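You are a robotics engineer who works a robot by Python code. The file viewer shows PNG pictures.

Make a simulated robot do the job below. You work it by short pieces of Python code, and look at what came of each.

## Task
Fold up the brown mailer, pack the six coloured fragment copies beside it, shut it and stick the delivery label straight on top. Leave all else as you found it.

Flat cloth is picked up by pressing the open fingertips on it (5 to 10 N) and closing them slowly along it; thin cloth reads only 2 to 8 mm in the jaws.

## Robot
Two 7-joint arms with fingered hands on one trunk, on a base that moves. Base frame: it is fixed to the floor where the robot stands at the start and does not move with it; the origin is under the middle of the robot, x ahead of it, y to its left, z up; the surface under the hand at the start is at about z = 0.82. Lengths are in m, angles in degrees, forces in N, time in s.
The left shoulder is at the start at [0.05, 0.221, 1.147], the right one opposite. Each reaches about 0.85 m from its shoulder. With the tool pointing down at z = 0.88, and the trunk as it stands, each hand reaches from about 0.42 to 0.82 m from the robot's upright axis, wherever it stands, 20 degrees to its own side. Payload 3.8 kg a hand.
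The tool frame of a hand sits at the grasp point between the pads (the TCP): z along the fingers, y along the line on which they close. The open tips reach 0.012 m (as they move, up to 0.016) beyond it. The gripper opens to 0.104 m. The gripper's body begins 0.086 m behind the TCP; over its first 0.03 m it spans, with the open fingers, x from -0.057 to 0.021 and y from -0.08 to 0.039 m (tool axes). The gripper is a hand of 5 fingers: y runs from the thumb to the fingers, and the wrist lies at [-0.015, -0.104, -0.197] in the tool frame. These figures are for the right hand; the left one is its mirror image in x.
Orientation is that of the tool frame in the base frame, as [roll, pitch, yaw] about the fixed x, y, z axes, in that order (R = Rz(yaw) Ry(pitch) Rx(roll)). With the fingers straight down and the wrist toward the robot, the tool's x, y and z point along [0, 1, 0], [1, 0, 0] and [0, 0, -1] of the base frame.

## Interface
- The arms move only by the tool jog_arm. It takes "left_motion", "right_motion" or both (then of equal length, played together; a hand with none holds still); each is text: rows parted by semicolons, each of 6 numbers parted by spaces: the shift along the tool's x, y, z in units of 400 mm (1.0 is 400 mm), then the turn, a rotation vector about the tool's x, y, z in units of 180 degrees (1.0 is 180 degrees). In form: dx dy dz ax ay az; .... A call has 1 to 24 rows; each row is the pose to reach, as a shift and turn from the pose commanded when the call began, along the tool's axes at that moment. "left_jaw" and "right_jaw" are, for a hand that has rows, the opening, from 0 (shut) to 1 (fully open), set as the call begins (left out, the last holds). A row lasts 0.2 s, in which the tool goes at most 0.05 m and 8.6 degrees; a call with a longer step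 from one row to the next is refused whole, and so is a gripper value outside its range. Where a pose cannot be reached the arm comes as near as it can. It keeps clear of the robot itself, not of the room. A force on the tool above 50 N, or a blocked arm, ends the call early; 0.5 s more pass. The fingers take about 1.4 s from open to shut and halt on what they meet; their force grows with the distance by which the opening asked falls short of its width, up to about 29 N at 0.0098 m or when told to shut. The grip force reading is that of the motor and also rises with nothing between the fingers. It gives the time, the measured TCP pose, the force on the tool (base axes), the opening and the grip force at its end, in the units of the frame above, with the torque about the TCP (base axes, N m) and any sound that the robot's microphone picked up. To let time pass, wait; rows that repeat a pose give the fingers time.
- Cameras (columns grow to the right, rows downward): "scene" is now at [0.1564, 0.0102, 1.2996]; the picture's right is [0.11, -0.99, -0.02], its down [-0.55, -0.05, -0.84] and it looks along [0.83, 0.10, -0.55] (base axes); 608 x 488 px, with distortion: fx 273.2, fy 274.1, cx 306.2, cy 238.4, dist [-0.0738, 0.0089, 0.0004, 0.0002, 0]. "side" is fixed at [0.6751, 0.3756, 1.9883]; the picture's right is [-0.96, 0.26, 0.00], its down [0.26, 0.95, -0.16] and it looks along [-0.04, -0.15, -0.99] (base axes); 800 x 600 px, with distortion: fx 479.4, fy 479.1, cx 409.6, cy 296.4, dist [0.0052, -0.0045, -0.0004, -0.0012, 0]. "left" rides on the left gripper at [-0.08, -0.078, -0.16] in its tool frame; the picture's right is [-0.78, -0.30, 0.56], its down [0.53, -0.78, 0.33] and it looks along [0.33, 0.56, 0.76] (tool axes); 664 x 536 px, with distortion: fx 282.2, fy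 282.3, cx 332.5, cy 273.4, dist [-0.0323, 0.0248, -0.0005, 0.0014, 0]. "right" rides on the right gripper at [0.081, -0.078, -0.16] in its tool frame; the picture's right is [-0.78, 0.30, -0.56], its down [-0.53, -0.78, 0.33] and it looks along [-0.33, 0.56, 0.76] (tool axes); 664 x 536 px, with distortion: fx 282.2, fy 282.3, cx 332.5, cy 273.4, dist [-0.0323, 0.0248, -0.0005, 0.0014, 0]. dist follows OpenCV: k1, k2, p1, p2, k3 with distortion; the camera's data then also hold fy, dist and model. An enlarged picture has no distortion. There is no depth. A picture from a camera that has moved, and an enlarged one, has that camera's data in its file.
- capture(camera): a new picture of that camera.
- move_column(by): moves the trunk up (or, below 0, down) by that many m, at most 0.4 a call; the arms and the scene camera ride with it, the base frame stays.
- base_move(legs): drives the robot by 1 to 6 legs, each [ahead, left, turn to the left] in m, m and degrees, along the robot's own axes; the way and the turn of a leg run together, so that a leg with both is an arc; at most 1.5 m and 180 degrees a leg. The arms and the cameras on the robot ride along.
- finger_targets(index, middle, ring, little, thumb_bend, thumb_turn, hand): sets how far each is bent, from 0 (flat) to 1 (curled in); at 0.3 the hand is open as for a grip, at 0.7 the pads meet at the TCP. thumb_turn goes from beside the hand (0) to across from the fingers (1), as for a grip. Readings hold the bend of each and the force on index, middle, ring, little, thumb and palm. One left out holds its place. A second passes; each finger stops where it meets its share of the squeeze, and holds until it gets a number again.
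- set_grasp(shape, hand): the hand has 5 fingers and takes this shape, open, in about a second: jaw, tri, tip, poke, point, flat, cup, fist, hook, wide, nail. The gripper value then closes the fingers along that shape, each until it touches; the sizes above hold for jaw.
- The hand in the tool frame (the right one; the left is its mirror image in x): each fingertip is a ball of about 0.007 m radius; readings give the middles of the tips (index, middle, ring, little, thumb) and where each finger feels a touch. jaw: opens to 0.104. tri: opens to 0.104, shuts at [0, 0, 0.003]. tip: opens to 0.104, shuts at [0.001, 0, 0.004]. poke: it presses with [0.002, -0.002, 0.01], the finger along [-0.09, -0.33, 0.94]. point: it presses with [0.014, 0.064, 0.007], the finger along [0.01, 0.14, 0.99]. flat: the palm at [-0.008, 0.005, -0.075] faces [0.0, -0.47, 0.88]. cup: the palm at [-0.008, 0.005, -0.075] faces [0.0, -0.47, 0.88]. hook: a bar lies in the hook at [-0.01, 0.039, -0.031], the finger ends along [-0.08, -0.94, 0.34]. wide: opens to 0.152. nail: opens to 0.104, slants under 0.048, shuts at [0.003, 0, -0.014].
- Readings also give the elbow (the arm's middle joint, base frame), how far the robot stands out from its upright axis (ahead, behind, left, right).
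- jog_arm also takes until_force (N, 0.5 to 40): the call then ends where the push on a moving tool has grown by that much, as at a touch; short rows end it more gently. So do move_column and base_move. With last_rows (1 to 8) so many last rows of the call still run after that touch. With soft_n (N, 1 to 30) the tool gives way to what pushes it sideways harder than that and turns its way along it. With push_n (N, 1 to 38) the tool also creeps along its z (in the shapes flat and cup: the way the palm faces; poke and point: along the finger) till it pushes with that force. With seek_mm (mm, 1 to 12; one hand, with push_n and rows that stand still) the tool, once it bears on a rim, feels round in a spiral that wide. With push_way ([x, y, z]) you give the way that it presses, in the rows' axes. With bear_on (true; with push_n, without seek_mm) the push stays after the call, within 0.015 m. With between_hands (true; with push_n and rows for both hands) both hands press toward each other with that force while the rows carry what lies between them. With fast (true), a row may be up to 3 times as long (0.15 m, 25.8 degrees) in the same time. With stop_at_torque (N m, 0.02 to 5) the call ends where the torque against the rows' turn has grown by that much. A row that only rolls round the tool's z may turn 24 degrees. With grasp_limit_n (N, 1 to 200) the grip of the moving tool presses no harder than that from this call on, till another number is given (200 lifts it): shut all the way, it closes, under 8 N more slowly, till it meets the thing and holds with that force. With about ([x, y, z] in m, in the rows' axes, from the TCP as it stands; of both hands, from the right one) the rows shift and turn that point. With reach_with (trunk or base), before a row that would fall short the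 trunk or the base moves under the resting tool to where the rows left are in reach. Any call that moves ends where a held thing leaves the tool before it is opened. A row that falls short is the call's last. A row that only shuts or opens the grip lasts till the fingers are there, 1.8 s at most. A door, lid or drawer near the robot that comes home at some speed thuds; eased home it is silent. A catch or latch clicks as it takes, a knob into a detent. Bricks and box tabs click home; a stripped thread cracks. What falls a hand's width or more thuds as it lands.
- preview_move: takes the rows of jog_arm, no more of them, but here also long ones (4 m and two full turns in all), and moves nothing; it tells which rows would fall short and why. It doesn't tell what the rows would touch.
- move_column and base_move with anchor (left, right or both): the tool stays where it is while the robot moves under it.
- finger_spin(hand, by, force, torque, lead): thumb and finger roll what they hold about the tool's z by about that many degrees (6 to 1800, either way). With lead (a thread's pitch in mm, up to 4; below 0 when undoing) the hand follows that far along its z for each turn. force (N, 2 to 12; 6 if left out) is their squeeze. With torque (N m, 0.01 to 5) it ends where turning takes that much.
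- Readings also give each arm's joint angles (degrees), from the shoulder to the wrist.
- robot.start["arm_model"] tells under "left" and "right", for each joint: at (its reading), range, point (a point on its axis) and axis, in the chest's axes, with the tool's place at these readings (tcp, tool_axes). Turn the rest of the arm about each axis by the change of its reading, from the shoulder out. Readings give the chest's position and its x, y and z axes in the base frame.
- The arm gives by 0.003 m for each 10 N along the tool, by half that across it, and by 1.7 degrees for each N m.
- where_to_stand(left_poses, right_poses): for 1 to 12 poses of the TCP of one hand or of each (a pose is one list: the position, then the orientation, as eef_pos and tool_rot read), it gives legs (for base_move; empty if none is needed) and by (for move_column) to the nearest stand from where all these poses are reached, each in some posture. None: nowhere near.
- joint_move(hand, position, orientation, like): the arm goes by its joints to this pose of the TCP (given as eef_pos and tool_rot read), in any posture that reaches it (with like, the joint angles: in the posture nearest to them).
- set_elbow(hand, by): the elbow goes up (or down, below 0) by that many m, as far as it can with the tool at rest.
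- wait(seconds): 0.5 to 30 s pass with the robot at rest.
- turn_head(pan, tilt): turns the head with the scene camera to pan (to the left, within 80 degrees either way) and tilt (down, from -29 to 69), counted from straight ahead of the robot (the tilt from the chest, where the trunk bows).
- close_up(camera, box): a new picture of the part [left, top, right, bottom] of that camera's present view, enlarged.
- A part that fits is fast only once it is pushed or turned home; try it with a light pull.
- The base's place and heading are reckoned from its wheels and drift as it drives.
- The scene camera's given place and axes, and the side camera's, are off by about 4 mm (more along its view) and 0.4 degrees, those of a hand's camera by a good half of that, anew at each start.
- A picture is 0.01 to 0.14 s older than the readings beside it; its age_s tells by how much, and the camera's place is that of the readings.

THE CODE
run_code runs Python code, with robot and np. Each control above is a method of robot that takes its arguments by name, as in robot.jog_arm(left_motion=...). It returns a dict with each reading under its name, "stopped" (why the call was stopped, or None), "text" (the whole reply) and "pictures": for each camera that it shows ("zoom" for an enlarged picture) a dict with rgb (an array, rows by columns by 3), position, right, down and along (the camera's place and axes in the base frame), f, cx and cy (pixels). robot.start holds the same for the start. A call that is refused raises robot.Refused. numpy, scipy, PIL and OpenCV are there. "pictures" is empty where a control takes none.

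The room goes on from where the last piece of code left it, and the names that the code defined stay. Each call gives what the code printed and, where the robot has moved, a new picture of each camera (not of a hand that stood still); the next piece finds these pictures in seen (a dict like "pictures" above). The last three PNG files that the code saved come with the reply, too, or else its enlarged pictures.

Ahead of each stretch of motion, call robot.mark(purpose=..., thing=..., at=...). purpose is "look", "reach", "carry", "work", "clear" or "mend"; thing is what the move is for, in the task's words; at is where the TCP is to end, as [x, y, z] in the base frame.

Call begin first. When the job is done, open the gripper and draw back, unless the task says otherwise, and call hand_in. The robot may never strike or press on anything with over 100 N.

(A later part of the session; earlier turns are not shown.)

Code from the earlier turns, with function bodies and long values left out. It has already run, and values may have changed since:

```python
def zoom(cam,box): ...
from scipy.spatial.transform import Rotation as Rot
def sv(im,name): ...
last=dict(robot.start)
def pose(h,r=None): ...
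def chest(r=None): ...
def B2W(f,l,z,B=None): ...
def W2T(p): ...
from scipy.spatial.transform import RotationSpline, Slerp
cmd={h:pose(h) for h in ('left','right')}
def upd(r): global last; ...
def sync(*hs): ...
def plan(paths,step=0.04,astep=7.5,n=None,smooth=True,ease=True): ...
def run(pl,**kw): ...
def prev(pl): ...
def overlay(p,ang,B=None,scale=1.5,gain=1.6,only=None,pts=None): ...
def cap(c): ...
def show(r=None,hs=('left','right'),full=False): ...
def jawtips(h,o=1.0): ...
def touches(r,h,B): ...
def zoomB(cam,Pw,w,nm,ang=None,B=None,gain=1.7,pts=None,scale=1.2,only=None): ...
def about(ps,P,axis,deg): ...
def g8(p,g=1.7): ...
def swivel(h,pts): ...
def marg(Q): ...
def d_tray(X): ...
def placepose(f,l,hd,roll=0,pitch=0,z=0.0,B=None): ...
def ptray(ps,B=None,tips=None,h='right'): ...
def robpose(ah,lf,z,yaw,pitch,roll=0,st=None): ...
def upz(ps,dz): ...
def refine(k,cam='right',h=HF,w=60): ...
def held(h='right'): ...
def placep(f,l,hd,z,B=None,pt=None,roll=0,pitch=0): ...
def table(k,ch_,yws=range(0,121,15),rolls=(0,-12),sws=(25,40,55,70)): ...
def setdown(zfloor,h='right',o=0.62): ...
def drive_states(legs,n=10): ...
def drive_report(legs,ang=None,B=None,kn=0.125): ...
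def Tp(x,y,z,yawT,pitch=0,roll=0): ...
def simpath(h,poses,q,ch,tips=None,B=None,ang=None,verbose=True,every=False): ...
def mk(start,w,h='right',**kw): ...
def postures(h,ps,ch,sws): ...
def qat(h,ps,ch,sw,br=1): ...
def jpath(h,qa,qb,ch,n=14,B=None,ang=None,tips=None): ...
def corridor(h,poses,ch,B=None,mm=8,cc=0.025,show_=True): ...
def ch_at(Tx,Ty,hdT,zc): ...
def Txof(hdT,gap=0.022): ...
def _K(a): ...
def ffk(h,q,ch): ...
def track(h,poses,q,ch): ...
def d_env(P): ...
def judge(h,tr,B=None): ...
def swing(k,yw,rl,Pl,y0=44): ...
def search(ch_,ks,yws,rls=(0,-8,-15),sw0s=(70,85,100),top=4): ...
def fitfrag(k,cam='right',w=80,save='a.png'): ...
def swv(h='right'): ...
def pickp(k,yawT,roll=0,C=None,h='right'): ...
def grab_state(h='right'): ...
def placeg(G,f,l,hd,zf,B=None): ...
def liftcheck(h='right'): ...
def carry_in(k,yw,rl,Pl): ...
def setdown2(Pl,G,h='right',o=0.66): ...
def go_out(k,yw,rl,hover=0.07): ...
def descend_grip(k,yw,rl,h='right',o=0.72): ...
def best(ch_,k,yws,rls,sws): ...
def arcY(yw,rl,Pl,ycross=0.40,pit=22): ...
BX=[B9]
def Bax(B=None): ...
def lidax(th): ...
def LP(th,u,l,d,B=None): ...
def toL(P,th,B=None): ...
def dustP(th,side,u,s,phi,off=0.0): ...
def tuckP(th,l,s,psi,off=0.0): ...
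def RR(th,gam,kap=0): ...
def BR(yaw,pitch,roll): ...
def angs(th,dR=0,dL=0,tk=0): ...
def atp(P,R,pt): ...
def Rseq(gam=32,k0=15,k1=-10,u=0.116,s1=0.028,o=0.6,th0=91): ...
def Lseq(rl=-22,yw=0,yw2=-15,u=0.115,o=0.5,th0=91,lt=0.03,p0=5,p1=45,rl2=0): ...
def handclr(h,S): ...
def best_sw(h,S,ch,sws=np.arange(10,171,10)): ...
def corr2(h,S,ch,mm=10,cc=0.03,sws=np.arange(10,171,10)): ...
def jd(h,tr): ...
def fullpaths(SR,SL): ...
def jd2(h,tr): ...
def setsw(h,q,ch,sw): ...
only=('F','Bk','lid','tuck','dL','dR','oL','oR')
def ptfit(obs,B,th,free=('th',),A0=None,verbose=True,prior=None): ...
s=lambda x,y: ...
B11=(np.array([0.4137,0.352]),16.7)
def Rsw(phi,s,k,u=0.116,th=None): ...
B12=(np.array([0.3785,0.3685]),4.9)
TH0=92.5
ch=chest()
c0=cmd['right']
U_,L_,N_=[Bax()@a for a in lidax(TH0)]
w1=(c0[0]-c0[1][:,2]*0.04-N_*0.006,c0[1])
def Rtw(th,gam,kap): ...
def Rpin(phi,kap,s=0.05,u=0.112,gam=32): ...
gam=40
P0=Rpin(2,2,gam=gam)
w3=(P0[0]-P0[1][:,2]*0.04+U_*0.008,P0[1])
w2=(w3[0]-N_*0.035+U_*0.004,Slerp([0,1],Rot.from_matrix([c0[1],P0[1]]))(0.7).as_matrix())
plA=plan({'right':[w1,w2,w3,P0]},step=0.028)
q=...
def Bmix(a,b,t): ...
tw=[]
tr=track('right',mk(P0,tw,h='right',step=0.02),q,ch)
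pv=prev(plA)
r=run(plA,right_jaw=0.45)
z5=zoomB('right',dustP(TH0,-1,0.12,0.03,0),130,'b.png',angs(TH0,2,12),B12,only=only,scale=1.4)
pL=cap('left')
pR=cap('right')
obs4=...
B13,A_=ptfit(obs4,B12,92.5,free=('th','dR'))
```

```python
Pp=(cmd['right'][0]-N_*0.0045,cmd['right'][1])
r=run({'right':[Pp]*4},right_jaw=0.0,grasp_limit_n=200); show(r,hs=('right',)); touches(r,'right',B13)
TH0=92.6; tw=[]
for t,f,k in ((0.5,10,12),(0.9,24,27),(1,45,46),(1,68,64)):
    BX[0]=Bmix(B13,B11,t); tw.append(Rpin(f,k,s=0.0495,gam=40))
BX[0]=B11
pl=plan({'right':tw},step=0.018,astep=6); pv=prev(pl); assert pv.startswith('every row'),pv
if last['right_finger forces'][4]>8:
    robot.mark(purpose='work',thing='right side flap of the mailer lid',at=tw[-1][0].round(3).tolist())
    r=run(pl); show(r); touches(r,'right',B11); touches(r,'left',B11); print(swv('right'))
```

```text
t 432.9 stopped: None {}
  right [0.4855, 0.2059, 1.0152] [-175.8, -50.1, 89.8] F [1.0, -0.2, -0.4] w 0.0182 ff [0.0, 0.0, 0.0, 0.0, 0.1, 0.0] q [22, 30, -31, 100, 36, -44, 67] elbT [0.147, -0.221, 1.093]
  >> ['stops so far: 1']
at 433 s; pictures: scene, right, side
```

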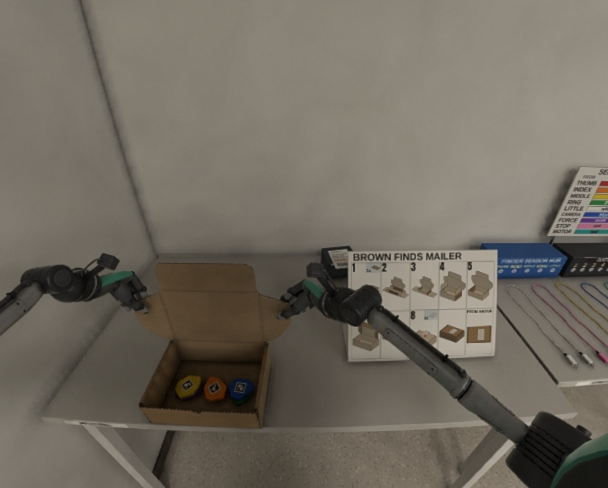

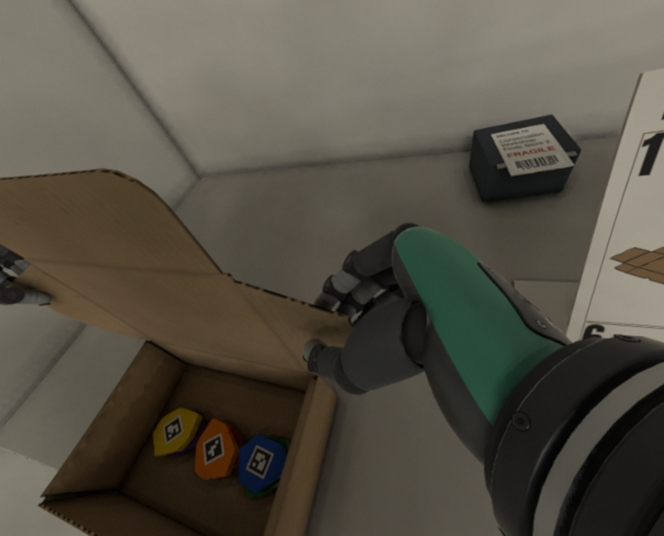

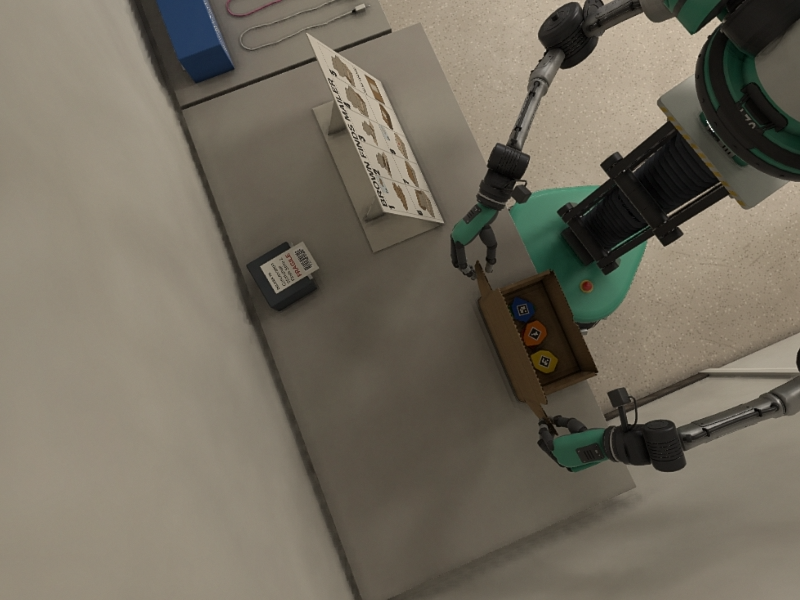

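```python
r=upd(robot.wait(seconds=0.5)); show(r,hs=('right',)); touches(r,'right',B13)
if last['right_finger forces'][4]>8:
    robot.mark(purpose='work',thing='right side flap of the mailer lid',at=tw[-1][0].round(3).tolist())
    r=run(pl); show(r); touches(r,'right',B11); touches(r,'left',B11); print(swv('right'))
```

```text
t 434.0 stopped: None {}
  right [0.4858, 0.2055, 1.0157] [-175.9, -50.0, 89.8] F [-0.6, 0.0, 0.0] w 0.0 ff [11.8, 7.5, 3.6, 0.1, 22.9, 0.0] q [22, 30, -31, 100, 36, -44, 67] elbT [0.147, -0.221, 1.093]
  >> ['stops so far: 1']
  touch right 0 [ 0.0886 -0.1604  0.2   ] 11.8
  touch right 1 [ 0.0871 -0.1719  0.1853] 7.5
  touch right 2 [ 0.086  -0.1851  0.1748] 3.6
  touch right 4 [ 0.085  -0.1668  0.1947] 22.9
t 436.7 stopped: None {}
  left [0.4532, 0.5351, 1.0215] [-179.9, 21.9, 106.7] F [-0.8, 1.4, 0.3] w 0.0001 ff [7.0, 5.4, 2.0, 0.0, 13.5, 0.0] q [53, 45, -50, 71, 72, -50, 18] elbT [0.07, 0.548, 1.205]
  right [0.4939, 0.2316, 1.0217] [-179.1, -47.3, 41.6] F [-1.1, -2.1, 2.3] w 0.0 ff [11.4, 10.6, 6.5, 0.1, 27.6, 0.0] q [27, 9, -45, 95, -27, -83, 126] elbT [0.159, -0.108, 1.071]
  >> ['stops so far: 1']
  touch right 0 [ 0.0465 -0.135   0.2027] 11.4
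  touch right 1 [ 0.0363 -0.1393  0.1911] 10.6
  touch right 2 [ 0.0238 -0.1448  0.1819] 6.5
  touch right 4 [ 0.0422 -0.1341  0.1996] 27.6
  touch left 0 [0.0909 0.1584 0.2012] 7.0
  touch left 1 [0.0885 0.1715 0.1946] 5.4
  touch left 2 [0.0856 0.1891 0.1923] 2.0
  touch left 4 [0.0863 0.1638 0.1991] 13.5
153
at 437 s; pictures: scene, right, side
```

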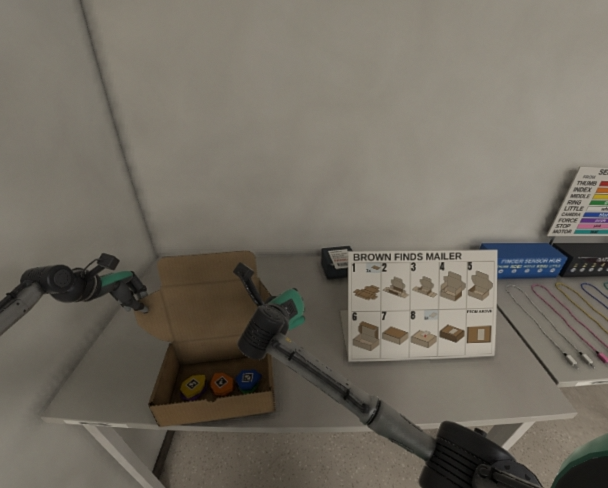

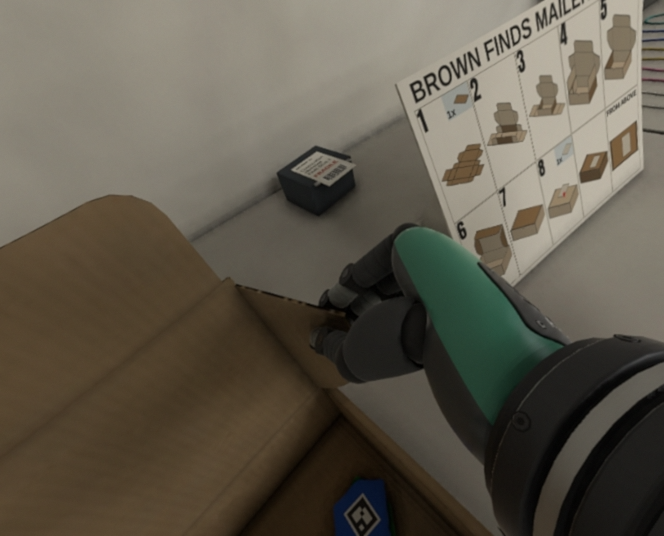

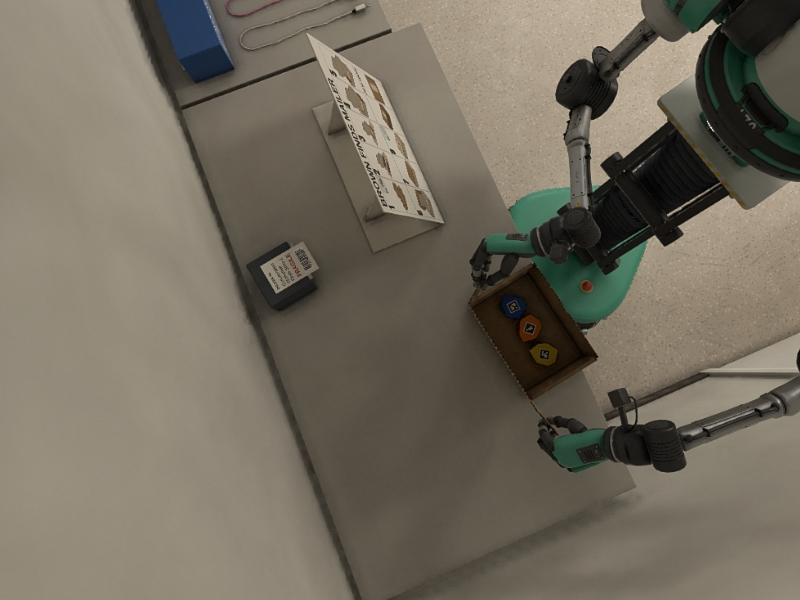

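```python
pL=cap('left'); pR=cap('right'); z3=zoom('side',[440,230,640,450]); sv(g8(z3,1.8),'c.png'); sv(g8(pL,1.6),'b.png')
z1=zoom('right',[160,230,480,536]); sv(g8(z1,1.8),'a.png')
```

```text
at 437 s; pictures: c.png, b.png, a.png
```

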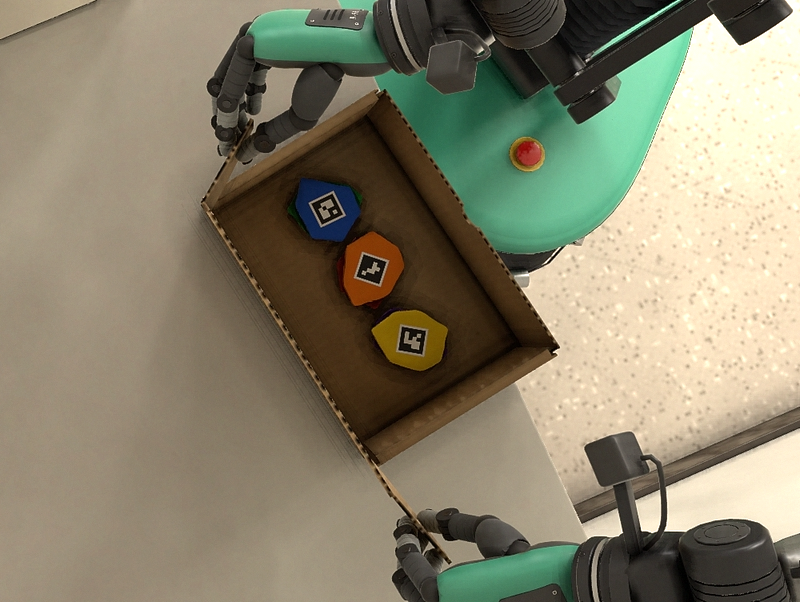

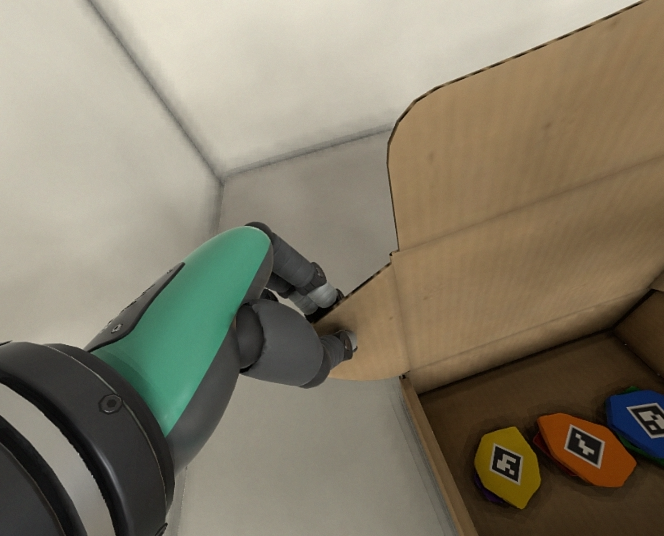

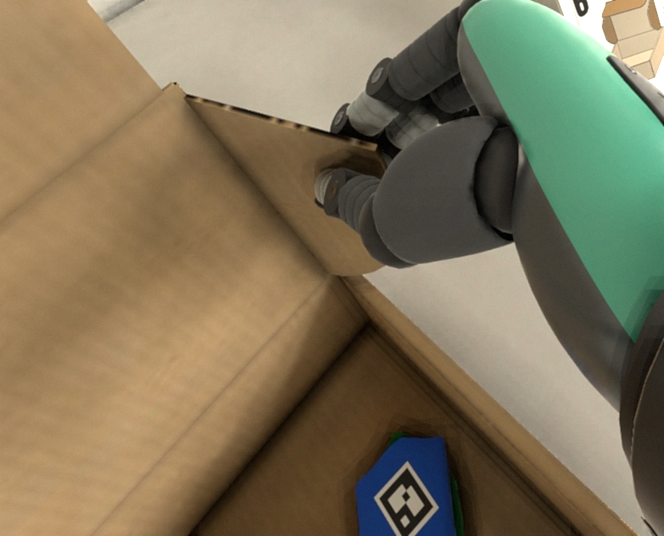

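```python
obs5=[(z1,(174,84),('lid',0.164,-0.1175,0)),(z1,(187,96),('lid',0.158,-0.1175,0)),(z1,(378,146),('dR',0.132,0.0725,0)),(z1,(331,275),('lid',0.002,-0.1175,0.001)),
      (pL,(391,253),('lid',0.164,0.1175,0)),(pL,(399,250),('lid',0.164,0.112,0)),(pL,(400,377),('b',0.085,0.130,0.083)),(pL,(652,288),('b',0.085,-0.121,0.083))]
B14,A_=ptfit(obs5,B11,100,free=('th','dR'),A0=dict(dR=65),prior=0.03)
obsS=[(z3,(378,90),('b',-0.085,-0.130,0.083)),(z3,(557,355),('b',-0.085,0.130,0.083)),(z3,(203,204),('lid',0.164,-0.1175,0)),(z3,(251,121),('dR',0.132,0.0725,0)),(z3,(448,562),('dL',0.132,0.0725,0)),(z3,(378,464),('b',0.085,0.130,0.083))]
ptfit(obsS,B14,100,free=('th','dR','dL'),A0=dict(dR=65),prior=0.03)
BX[0]=B14; print(toL(pose('right')[0],A_['th']).round(4),toL(pose('left')[0],A_['th']).round(4))
print(W2T(np.array([B2W(f,l,0,B14) for f in (-0.085,0.085) for l in (-0.128,0.128)])).round(3))
sv(overlay(pL,angs(A_['th'],A_['dR'],0),B14,only=only),'a.png'); sv(overlay(pR,angs(A_['th'],A_['dR'],0),B14,only=only),'b.png'); sv(overlay(z3,angs(A_['th'],A_['dR'],0),B14,only=only,scale=1.1),'c.png')
```

```text
[0.3919 0.35  ] 15.41 {'th': 101.9, 'dR': 65.0, 'dL': 0.0, 'tk': 0.0} res mm [[1.9, -2.4], [0.4, -2.8], [2.0, 0.8], [4.7, -1.3], [-2.9, 1.0], [-2.3, 0.7], [-1.6, 1.4], [-2.0, -0.0]]
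[0.3807 0.3583] 15.81 {'th': 103.7, 'dR': 61.8, 'dL': 9.2, 'tk': 0.0} res mm [[0.8, 0.4], [-3.1, -0.0], [-2.4, -0.4], [1.1, -2.0], [1.2, 1.5], [2.4, 0.3]]
[ 0.1122 -0.1412  0.0432] [0.1206 0.1622 0.0026]
[[0.367 0.159 0.82 ]
 [0.33  0.413 0.82 ]
 [0.535 0.184 0.82 ]
 [0.499 0.437 0.82 ]]
at 437 s; pictures: a.png, b.png, c.png
```

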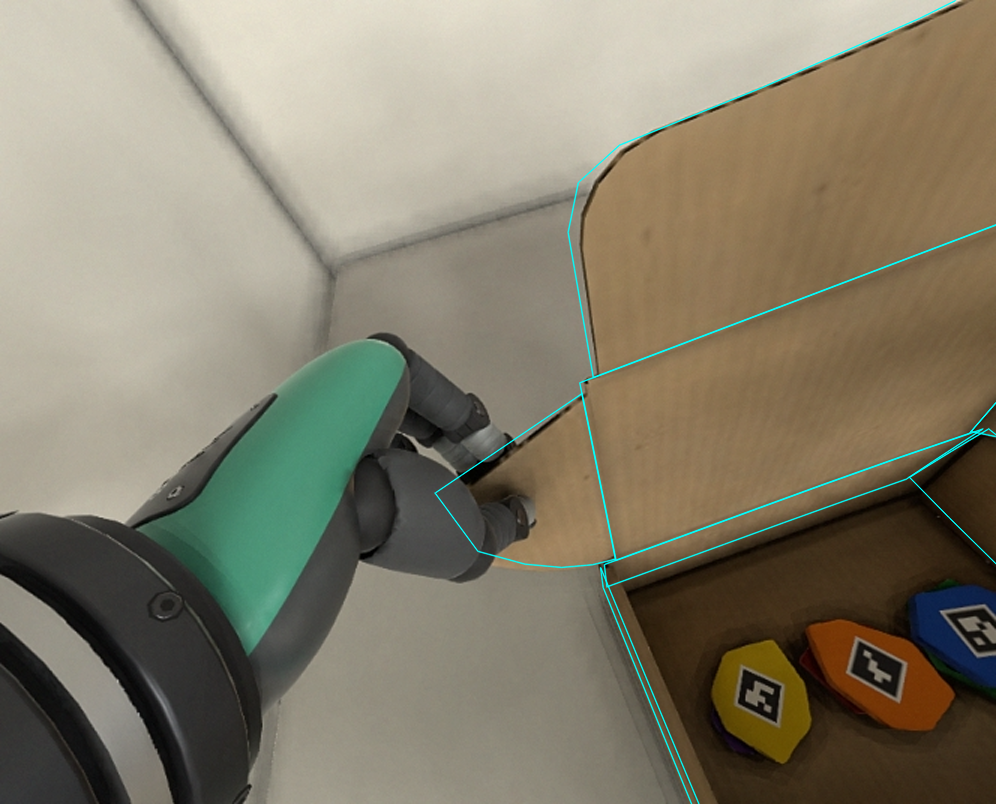

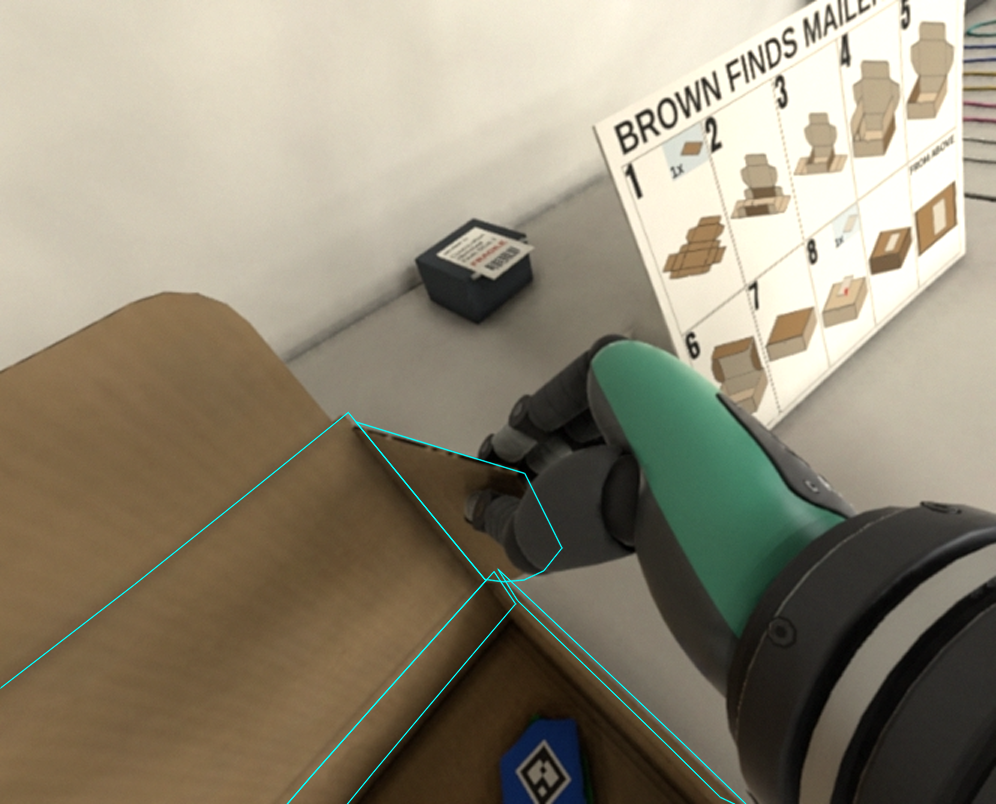

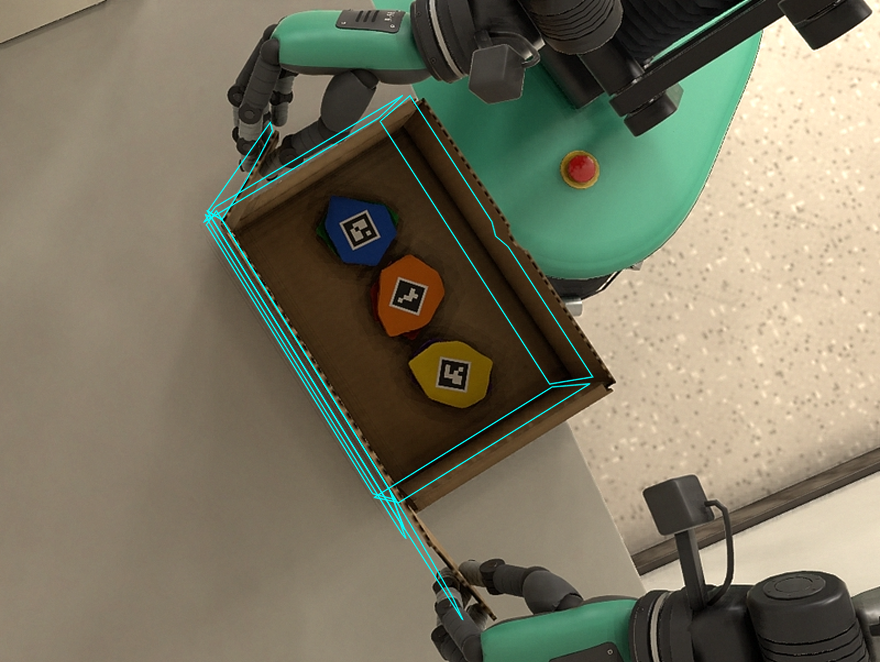

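```python
B14=(np.array([0.391,0.3502]),15.5); BX[0]=B14; TH0=102.3; sync('right'); ch=chest()
U_,L_,N_=[Bax()@a for a in lidax(TH0)]; CR=LP(TH0,0.112,-0.1175,0); c0=cmd['right']
print(toL(c0[0],TH0).round(4), 'y in lid axes',np.round([c0[1][:,1]@a for a in (U_,L_,N_)],2))
tw=[(about(c0,CR,U_,-a)[0],about(c0,CR,U_,-a*0.85)[1]) for a in (10,20,28)]
pl=plan({'right':tw},step=0.018,astep=6); print(prev(pl))
tr=track('right',pl['right'],np.array(last['right_joint angles']),ch); print(jd2('right',tr),np.round(tr[-1][0]))
handclr('right',[dict(ps=tw[-1],A=angs(TH0,90,6),o=0.03)])
tb=jawtips('right',0.6)[4]
def Rsw(phi,s,k,u=0.116,gam=32,off=0.010,tb_=None): return atp(dustP(TH0,-1,u,s,phi,off),Rtw(TH0,gam,k),tb if tb_ is None else tb_)
# candidate regrip
ex=[Rpin(62,68,s=0.056,gam=40),Rpin(48,52,s=0.075,gam=38,u=0.122),Rpin(42,40,s=0.098,gam=36,u=0.132),Rsw(36,0.098,30,u=0.128,gam=34),Rsw(22,0.072,26,u=0.12),Rsw(40,0.062,24),Rsw(65,0.055,18),Rsw(90,0.05,10),Rsw(115,0.045,4),Rsw(140,0.035,0)]
handclr('right',[dict(ps=p,A=angs(TH0,f,6),o=0.6) for p,f in zip(ex,(45,45,45,45,45,45,65,90,115,140))])
tr=track('right',mk(tw[-1],ex,h='right',step=0.025),tr[-1][0],ch); print(jd2('right',tr),np.round(tr[-1][0]),len(tr))
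```

```text
[ 0.1121 -0.1418  0.0433] y in lid axes [ 0.09 -0.89 -0.44]
every row is in reach
right fingertips at the last pose, as now bent (base frame): [[0.487, 0.253, 1.023], [0.477, 0.248, 1.01], [0.465, 0.244, 1.0], [0.446, 0.238, 0.999], [0.48, 0.261, 1.019]]
{'cl': 0.311, 'lim': 13, 'j': 6, 'dq': 6, 'err': 0.0, 'd': 0.54, 'sw': (154, 159), 'q6': 86} [  35.   -9.  -48.   72.  -41. -102.  139.]
   [0.51  0.19  1.023] wr [0.34 0.27 1.14] {'dR': (-1, 'thumb')}
   [0.512 0.164 1.026] wr [0.35 0.18 1.18] {'dR': (8, 'f1')}
   [0.511 0.139 1.037] wr [0.35 0.1  1.19] {'dR': (26, 'f0')}
   [0.508 0.115 1.048] wr [0.36 0.03 1.19] {}
   [0.56  0.091 1.033] wr [ 0.42 -0.03  1.17] {'dR': (24, 'thumb')}
   [0.588 0.112 1.018] wr [ 0.46 -0.02  1.14] {'dR': (26, 'thumb')}
   [0.572 0.128 1.017] wr [ 0.45 -0.01  1.14] {'dR': (5, 'thumb')}
   [0.557 0.151 1.019] wr [ 0.45 -0.    1.14] {'dR': (0, 'thumb')}
   [0.55  0.178 1.02 ] wr [0.46 0.01 1.14] {'dR': (1, 'thumb'), 'lid': (25, 'f0')}
   [0.552 0.202 1.019] wr [0.48 0.02 1.13] {'dR': (1, 'thumb'), 'lid': (23, 'f1')}
   [0.565 0.218 1.016] wr [0.51 0.03 1.13] {'dR': (1, 'thumb'), 'lid': (21, 'thumb')}
{'cl': 0.1, 'lim': 14, 'j': 6, 'dq': 11, 'err': 0.0, 'd': 0.56, 'sw': (142, 159), 'q6': 45} [ 42.  16. -35.  64.  68. -46.  38.] 17
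at 437 s; pictures: scene, side
```

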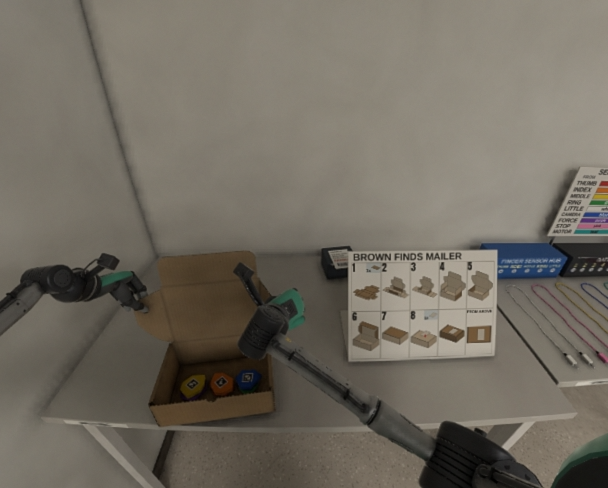

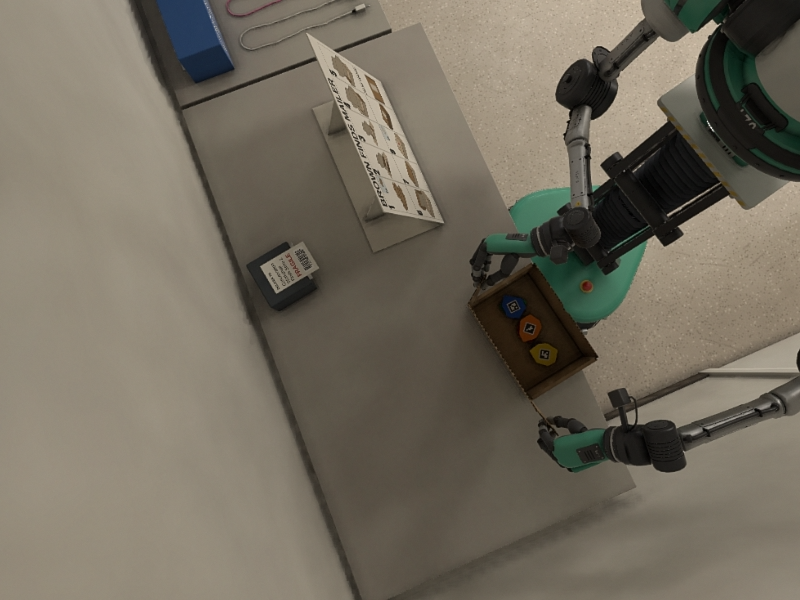

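```python
r=run(pl); show(r); touches(r,'right',B14)
ex=[Rpin(84,80,s=0.046,gam=40),Rpin(80,73,s=0.043,gam=40),Rpin(77,66,s=0.042,gam=40),Rpin(72,59,s=0.043,gam=40),Rpin(62,53,s=0.052,gam=39,u=0.116),Rpin(52,47,s=0.07,gam=38,u=0.122),Rpin(44,41,s=0.09,gam=36,u=0.13),Rpin(40,37,s=0.1,gam=35,u=0.133)]
if not r['stopped']:
    pv=prev({'right':ex}); assert pv.startswith('every row'),pv
    r=run({'right':ex},right_jaw=0.6); show(r); touches(r,'right',B14)
    pL=cap('left'); pR=cap('right'); z3=zoom('side',[440,230,640,450]); sv(g8(z3,1.8),'c.png')
    sv(overlay(pR,angs(TH0,45,6),B14,only=only),'b.png')
```

```text
t 438.4 stopped: None {}
  left [0.4534, 0.5346, 1.0211] [180.0, 21.9, 106.7] F [0.0, 1.2, -0.6] w 0.0001 ff [7.0, 4.2, 2.5, 0.0, 12.9, 0.0] q [52, 45, -50, 71, 72, -50, 18] elbT [0.07, 0.548, 1.205]
  right [0.4806, 0.2527, 1.0221] [174.4, -46.0, 23.6] F [-0.3, -2.0, -0.2] w 0.0 ff [13.3, 9.9, 4.1, 0.1, 26.2, 0.0] q [39, -6, -54, 72, -34, -104, 143] elbT [0.182, -0.022, 1.108]
  >> ['stops so far: 1']
  touch right 0 [ 0.0663 -0.1174  0.2045] 13.3
  touch right 1 [ 0.0543 -0.1165  0.1912] 9.9
  touch right 2 [ 0.0418 -0.1167  0.1824] 4.1
  touch right 4 [ 0.0614 -0.1141  0.2004] 26.2
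Traceback (most recent call last):
  File "code236", line 5, in <module>
    r=run({'right':ex},right_jaw=0.6); show(r); touches(r,'right',B14)
  File "code11", line 50, in run
    r=upd(robot.jog_arm(**args,**kw))
          ~~~~~~~~~~~~~^^^^^^^^^^^^^
Refused: row 1 steps farther than a row can; nothing moved
at 438 s; pictures: scene, right, side
```

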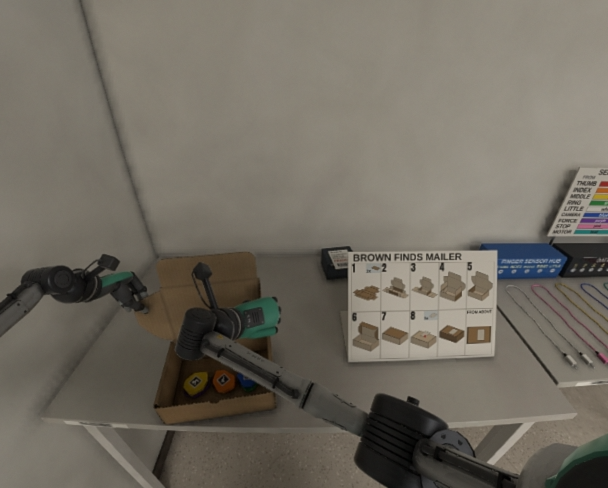

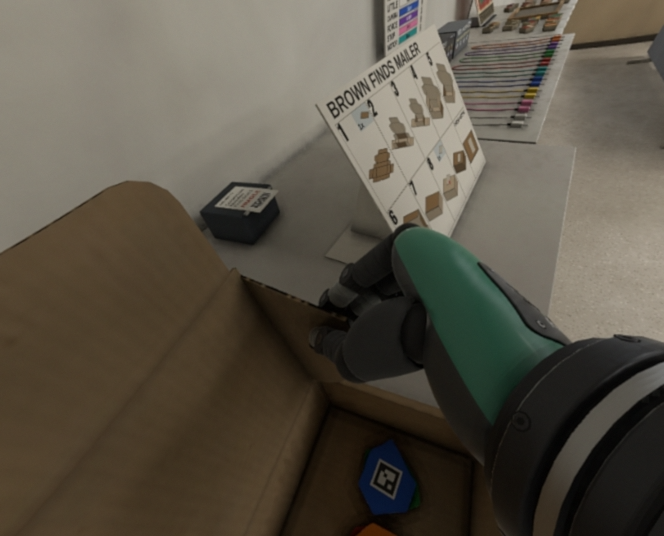

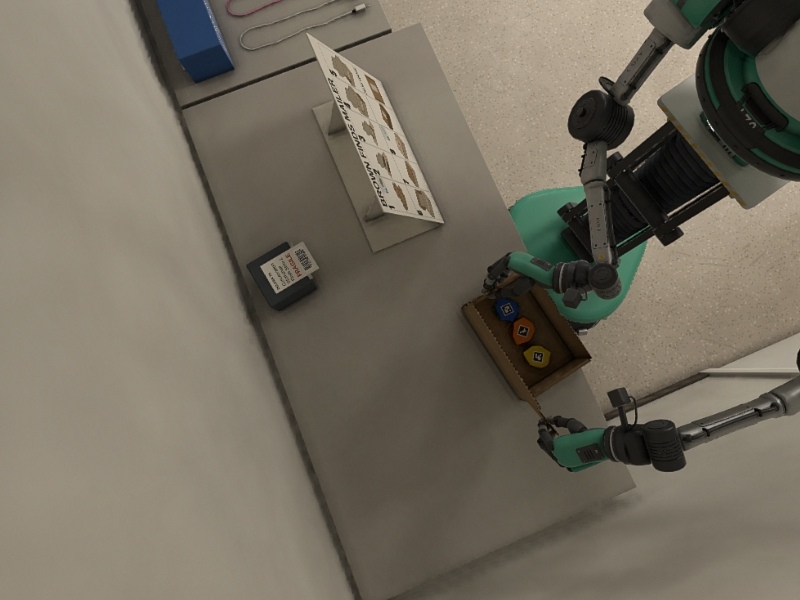

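```python
pL=cap('left'); pR=cap('right'); z3=zoom('side',[440,230,640,450]); sv(g8(z3,1.8),'c.png'); sv(g8(pL,1.6),'b.png')
z1=zoom('right',[190,240,510,536]); sv(g8(z1,2.0),'a.png')
```

```text
at 438 s; pictures: c.png, b.png, a.png
```

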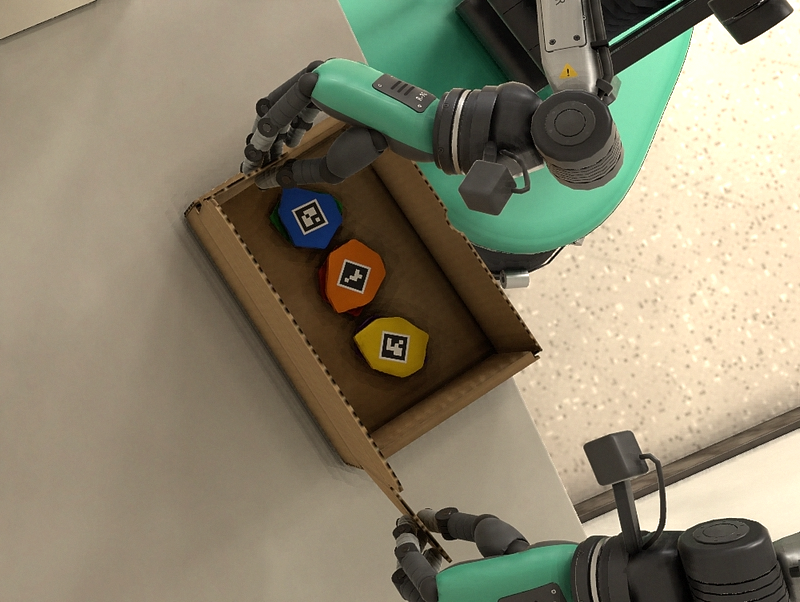

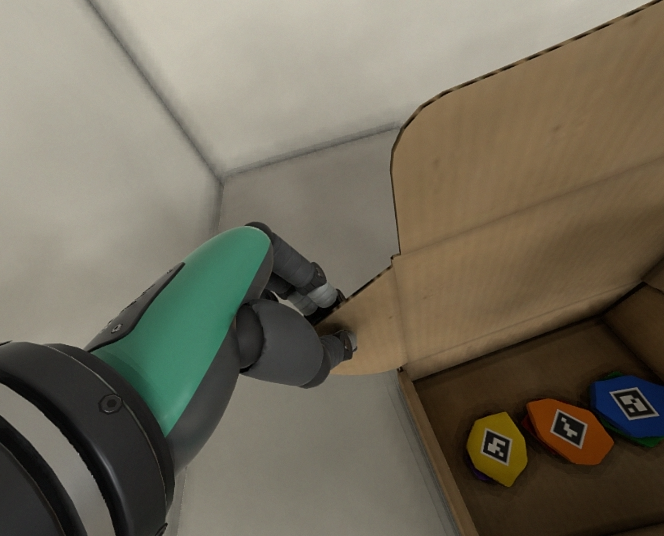

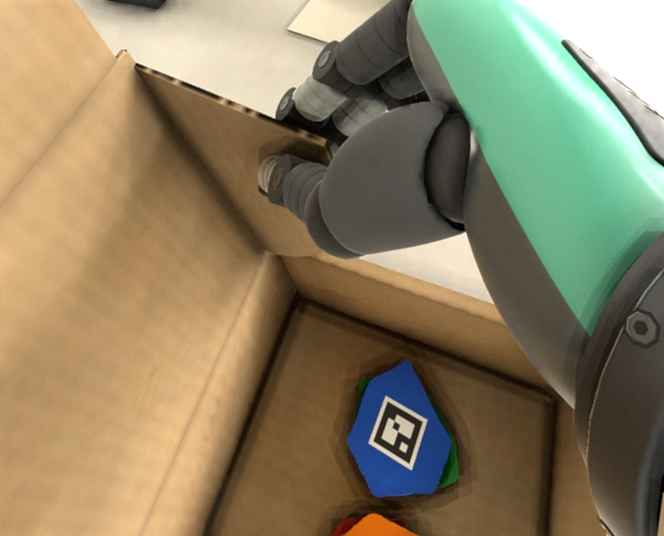

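```python
obs6=[(z1,(124,51),('lid',0.164,-0.1175,0)),(z1,(135,65),('lid',0.158,-0.1175,0)),(z1,(330,141),('dR',0.132,0.0725,0)),(z1,(270,252),('lid',0.002,-0.1175,0.001)),(z1,(298,294),('b',0.083,-0.121,0.003)),
      (pL,(392,257),('lid',0.164,0.1175,0)),(pL,(400,253),('lid',0.164,0.112,0)),(pL,(397,370),('b',0.085,0.130,0.083)),(pL,(644,281),('b',0.085,-0.121,0.083)),(pL,(603,315),('b',0.083,-0.121,0.003))]
B15,A_=ptfit(obs6,B14,97,free=('th','dR'),A0=dict(dR=88),prior=0.03)
obsS=[(z3,(538,356),('b',-0.085,0.130,0.083)),(z3,(202,203),('lid',0.164,-0.1175,0)),(z3,(448,562),('dL',0.132,0.0725,0)),(z3,(360,469),('b',0.085,0.130,0.083)),(z3,(184,213),('b',0.085,-0.130,0.083))]
ptfit(obsS,B14,97,free=('th','dL'),prior=0.03)
BX[0]=B15; TH0=A_['th']; print(toL(pose('right')[0],TH0).round(4),toL(pose('left')[0],TH0).round(4))
sync('right'); c0=cmd['right']
ex=[Rpin(84,80,s=0.046,gam=40),Rpin(80,73,s=0.043,gam=40),Rpin(77,66,s=0.042,gam=40),Rpin(72,59,s=0.043,gam=40),Rpin(62,53,s=0.052,gam=39,u=0.116),Rpin(52,47,s=0.07,gam=38,u=0.122),Rpin(44,41,s=0.09,gam=36,u=0.13),Rpin(40,37,s=0.1,gam=35,u=0.133)]
pp=[c0]+ex; print([(round(np.linalg.norm(b[0]-a[0]),3),round(np.degrees(Rot.from_matrix(b[1]@a[1].T).magnitude()),1)) for a,b in zip(pp,pp[1:])])
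```

```text
[0.3984 0.3508] 15.71 {'th': 99.0, 'dR': 95.7, 'dL': 0.0, 'tk': 0.0} res mm [[2.5, -3.1], [1.6, -4.1], [-0.2, -0.1], [5.2, -4.5], [5.5, -4.1], [-2.8, -0.4], [-2.1, -0.1], [-0.9, 2.9], [-0.4, 1.0], [-9.8, 0.9]]
[0.4012 0.3594] 18.16 {'th': 94.7, 'dR': 0.0, 'dL': 2.1, 'tk': 0.0} res mm [[-4.3, -0.1], [-0.7, -0.9], [1.3, 1.8], [4.3, 3.2], [-0.6, -4.4]]
[ 0.1125 -0.1167  0.0515] [0.1193 0.162  0.0018]
[(np.float64(0.007), np.float64(9.4)), (np.float64(0.005), np.float64(7.0)), (np.float64(0.003), np.float64(7.0)), (np.float64(0.004), np.float64(7.0)), (np.float64(0.013), np.float64(6.1)), (np.float64(0.022), np.float64(6.1)), (np.float64(0.024), np.float64(6.3)), (np.float64(0.012), np.float64(4.1))]
at 438 s; pictures: none, as the robot has not moved
```

```python
B15=(np.array([0.4025,0.3512]),16.3); BX[0]=B15; TH0=97.0; print(toL(pose('right')[0],TH0).round(4))
ex=[Rpin(86,83,s=0.047,gam=41),Rpin(82,76,s=0.044,gam=40),Rpin(78,69,s=0.042,gam=40),Rpin(73,62,s=0.043,gam=40),Rpin(63,55,s=0.052,gam=39,u=0.116),Rpin(52,48,s=0.07,gam=38,u=0.122),Rpin(44,41,s=0.09,gam=36,u=0.13),Rpin(40,37,s=0.1,gam=35,u=0.133)]
pp=[c0]+ex; st=[(round(float(np.linalg.norm(b[0]-a[0])),3),round(float(np.degrees(Rot.from_matrix(b[1]@a[1].T).magnitude())),1)) for a,b in zip(pp,pp[1:])]; print(st)
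assert max(x[1] for x in st)<8.3
pv=prev({'right':ex}); assert pv.startswith('every row'),pv
r=run({'right':ex},right_jaw=0.6); show(r); touches(r,'right',B15)
pL=cap('left'); pR=cap('right'); z3=zoom('side',[440,230,640,450]); sv(g8(z3,1.8),'c.png')
sv(overlay(pR,angs(TH0,45,6),B15,only=only),'b.png'); sv(overlay(pL,angs(TH0,45,6),B15,only=only),'a.png')
```

```text
[ 0.1135 -0.1165  0.0528]
[(0.006, 7.2), (0.005, 7.1), (0.004, 7.0), (0.004, 7.0), (0.013, 7.1), (0.022, 7.1), (0.024, 7.3), (0.012, 4.1)]
t 441.0 stopped: None {}
  left [0.4534, 0.5342, 1.0195] [-179.9, 21.9, 106.6] F [-0.5, -0.8, -1.1] w 0.0002 ff [6.3, 3.9, 2.4, 0.1, 12.7, 0.0] q [52, 45, -50, 71, 72, -50, 18] elbT [0.069, 0.544, 1.201]
  right [0.4937, 0.1724, 1.0433] [-170.6, -50.3, 61.5] F [0.2, -0.1, 0.4] w 0.0623 ff [0.0, 0.1, 0.0, 0.0, 0.0, 0.0] q [25, 37, -40, 111, 10, -59, 112] elbT [0.156, -0.248, 1.113]
  >> ['stops so far: 1']
at 441 s; pictures: scene, right, side, c.png, b.png, a.png
```

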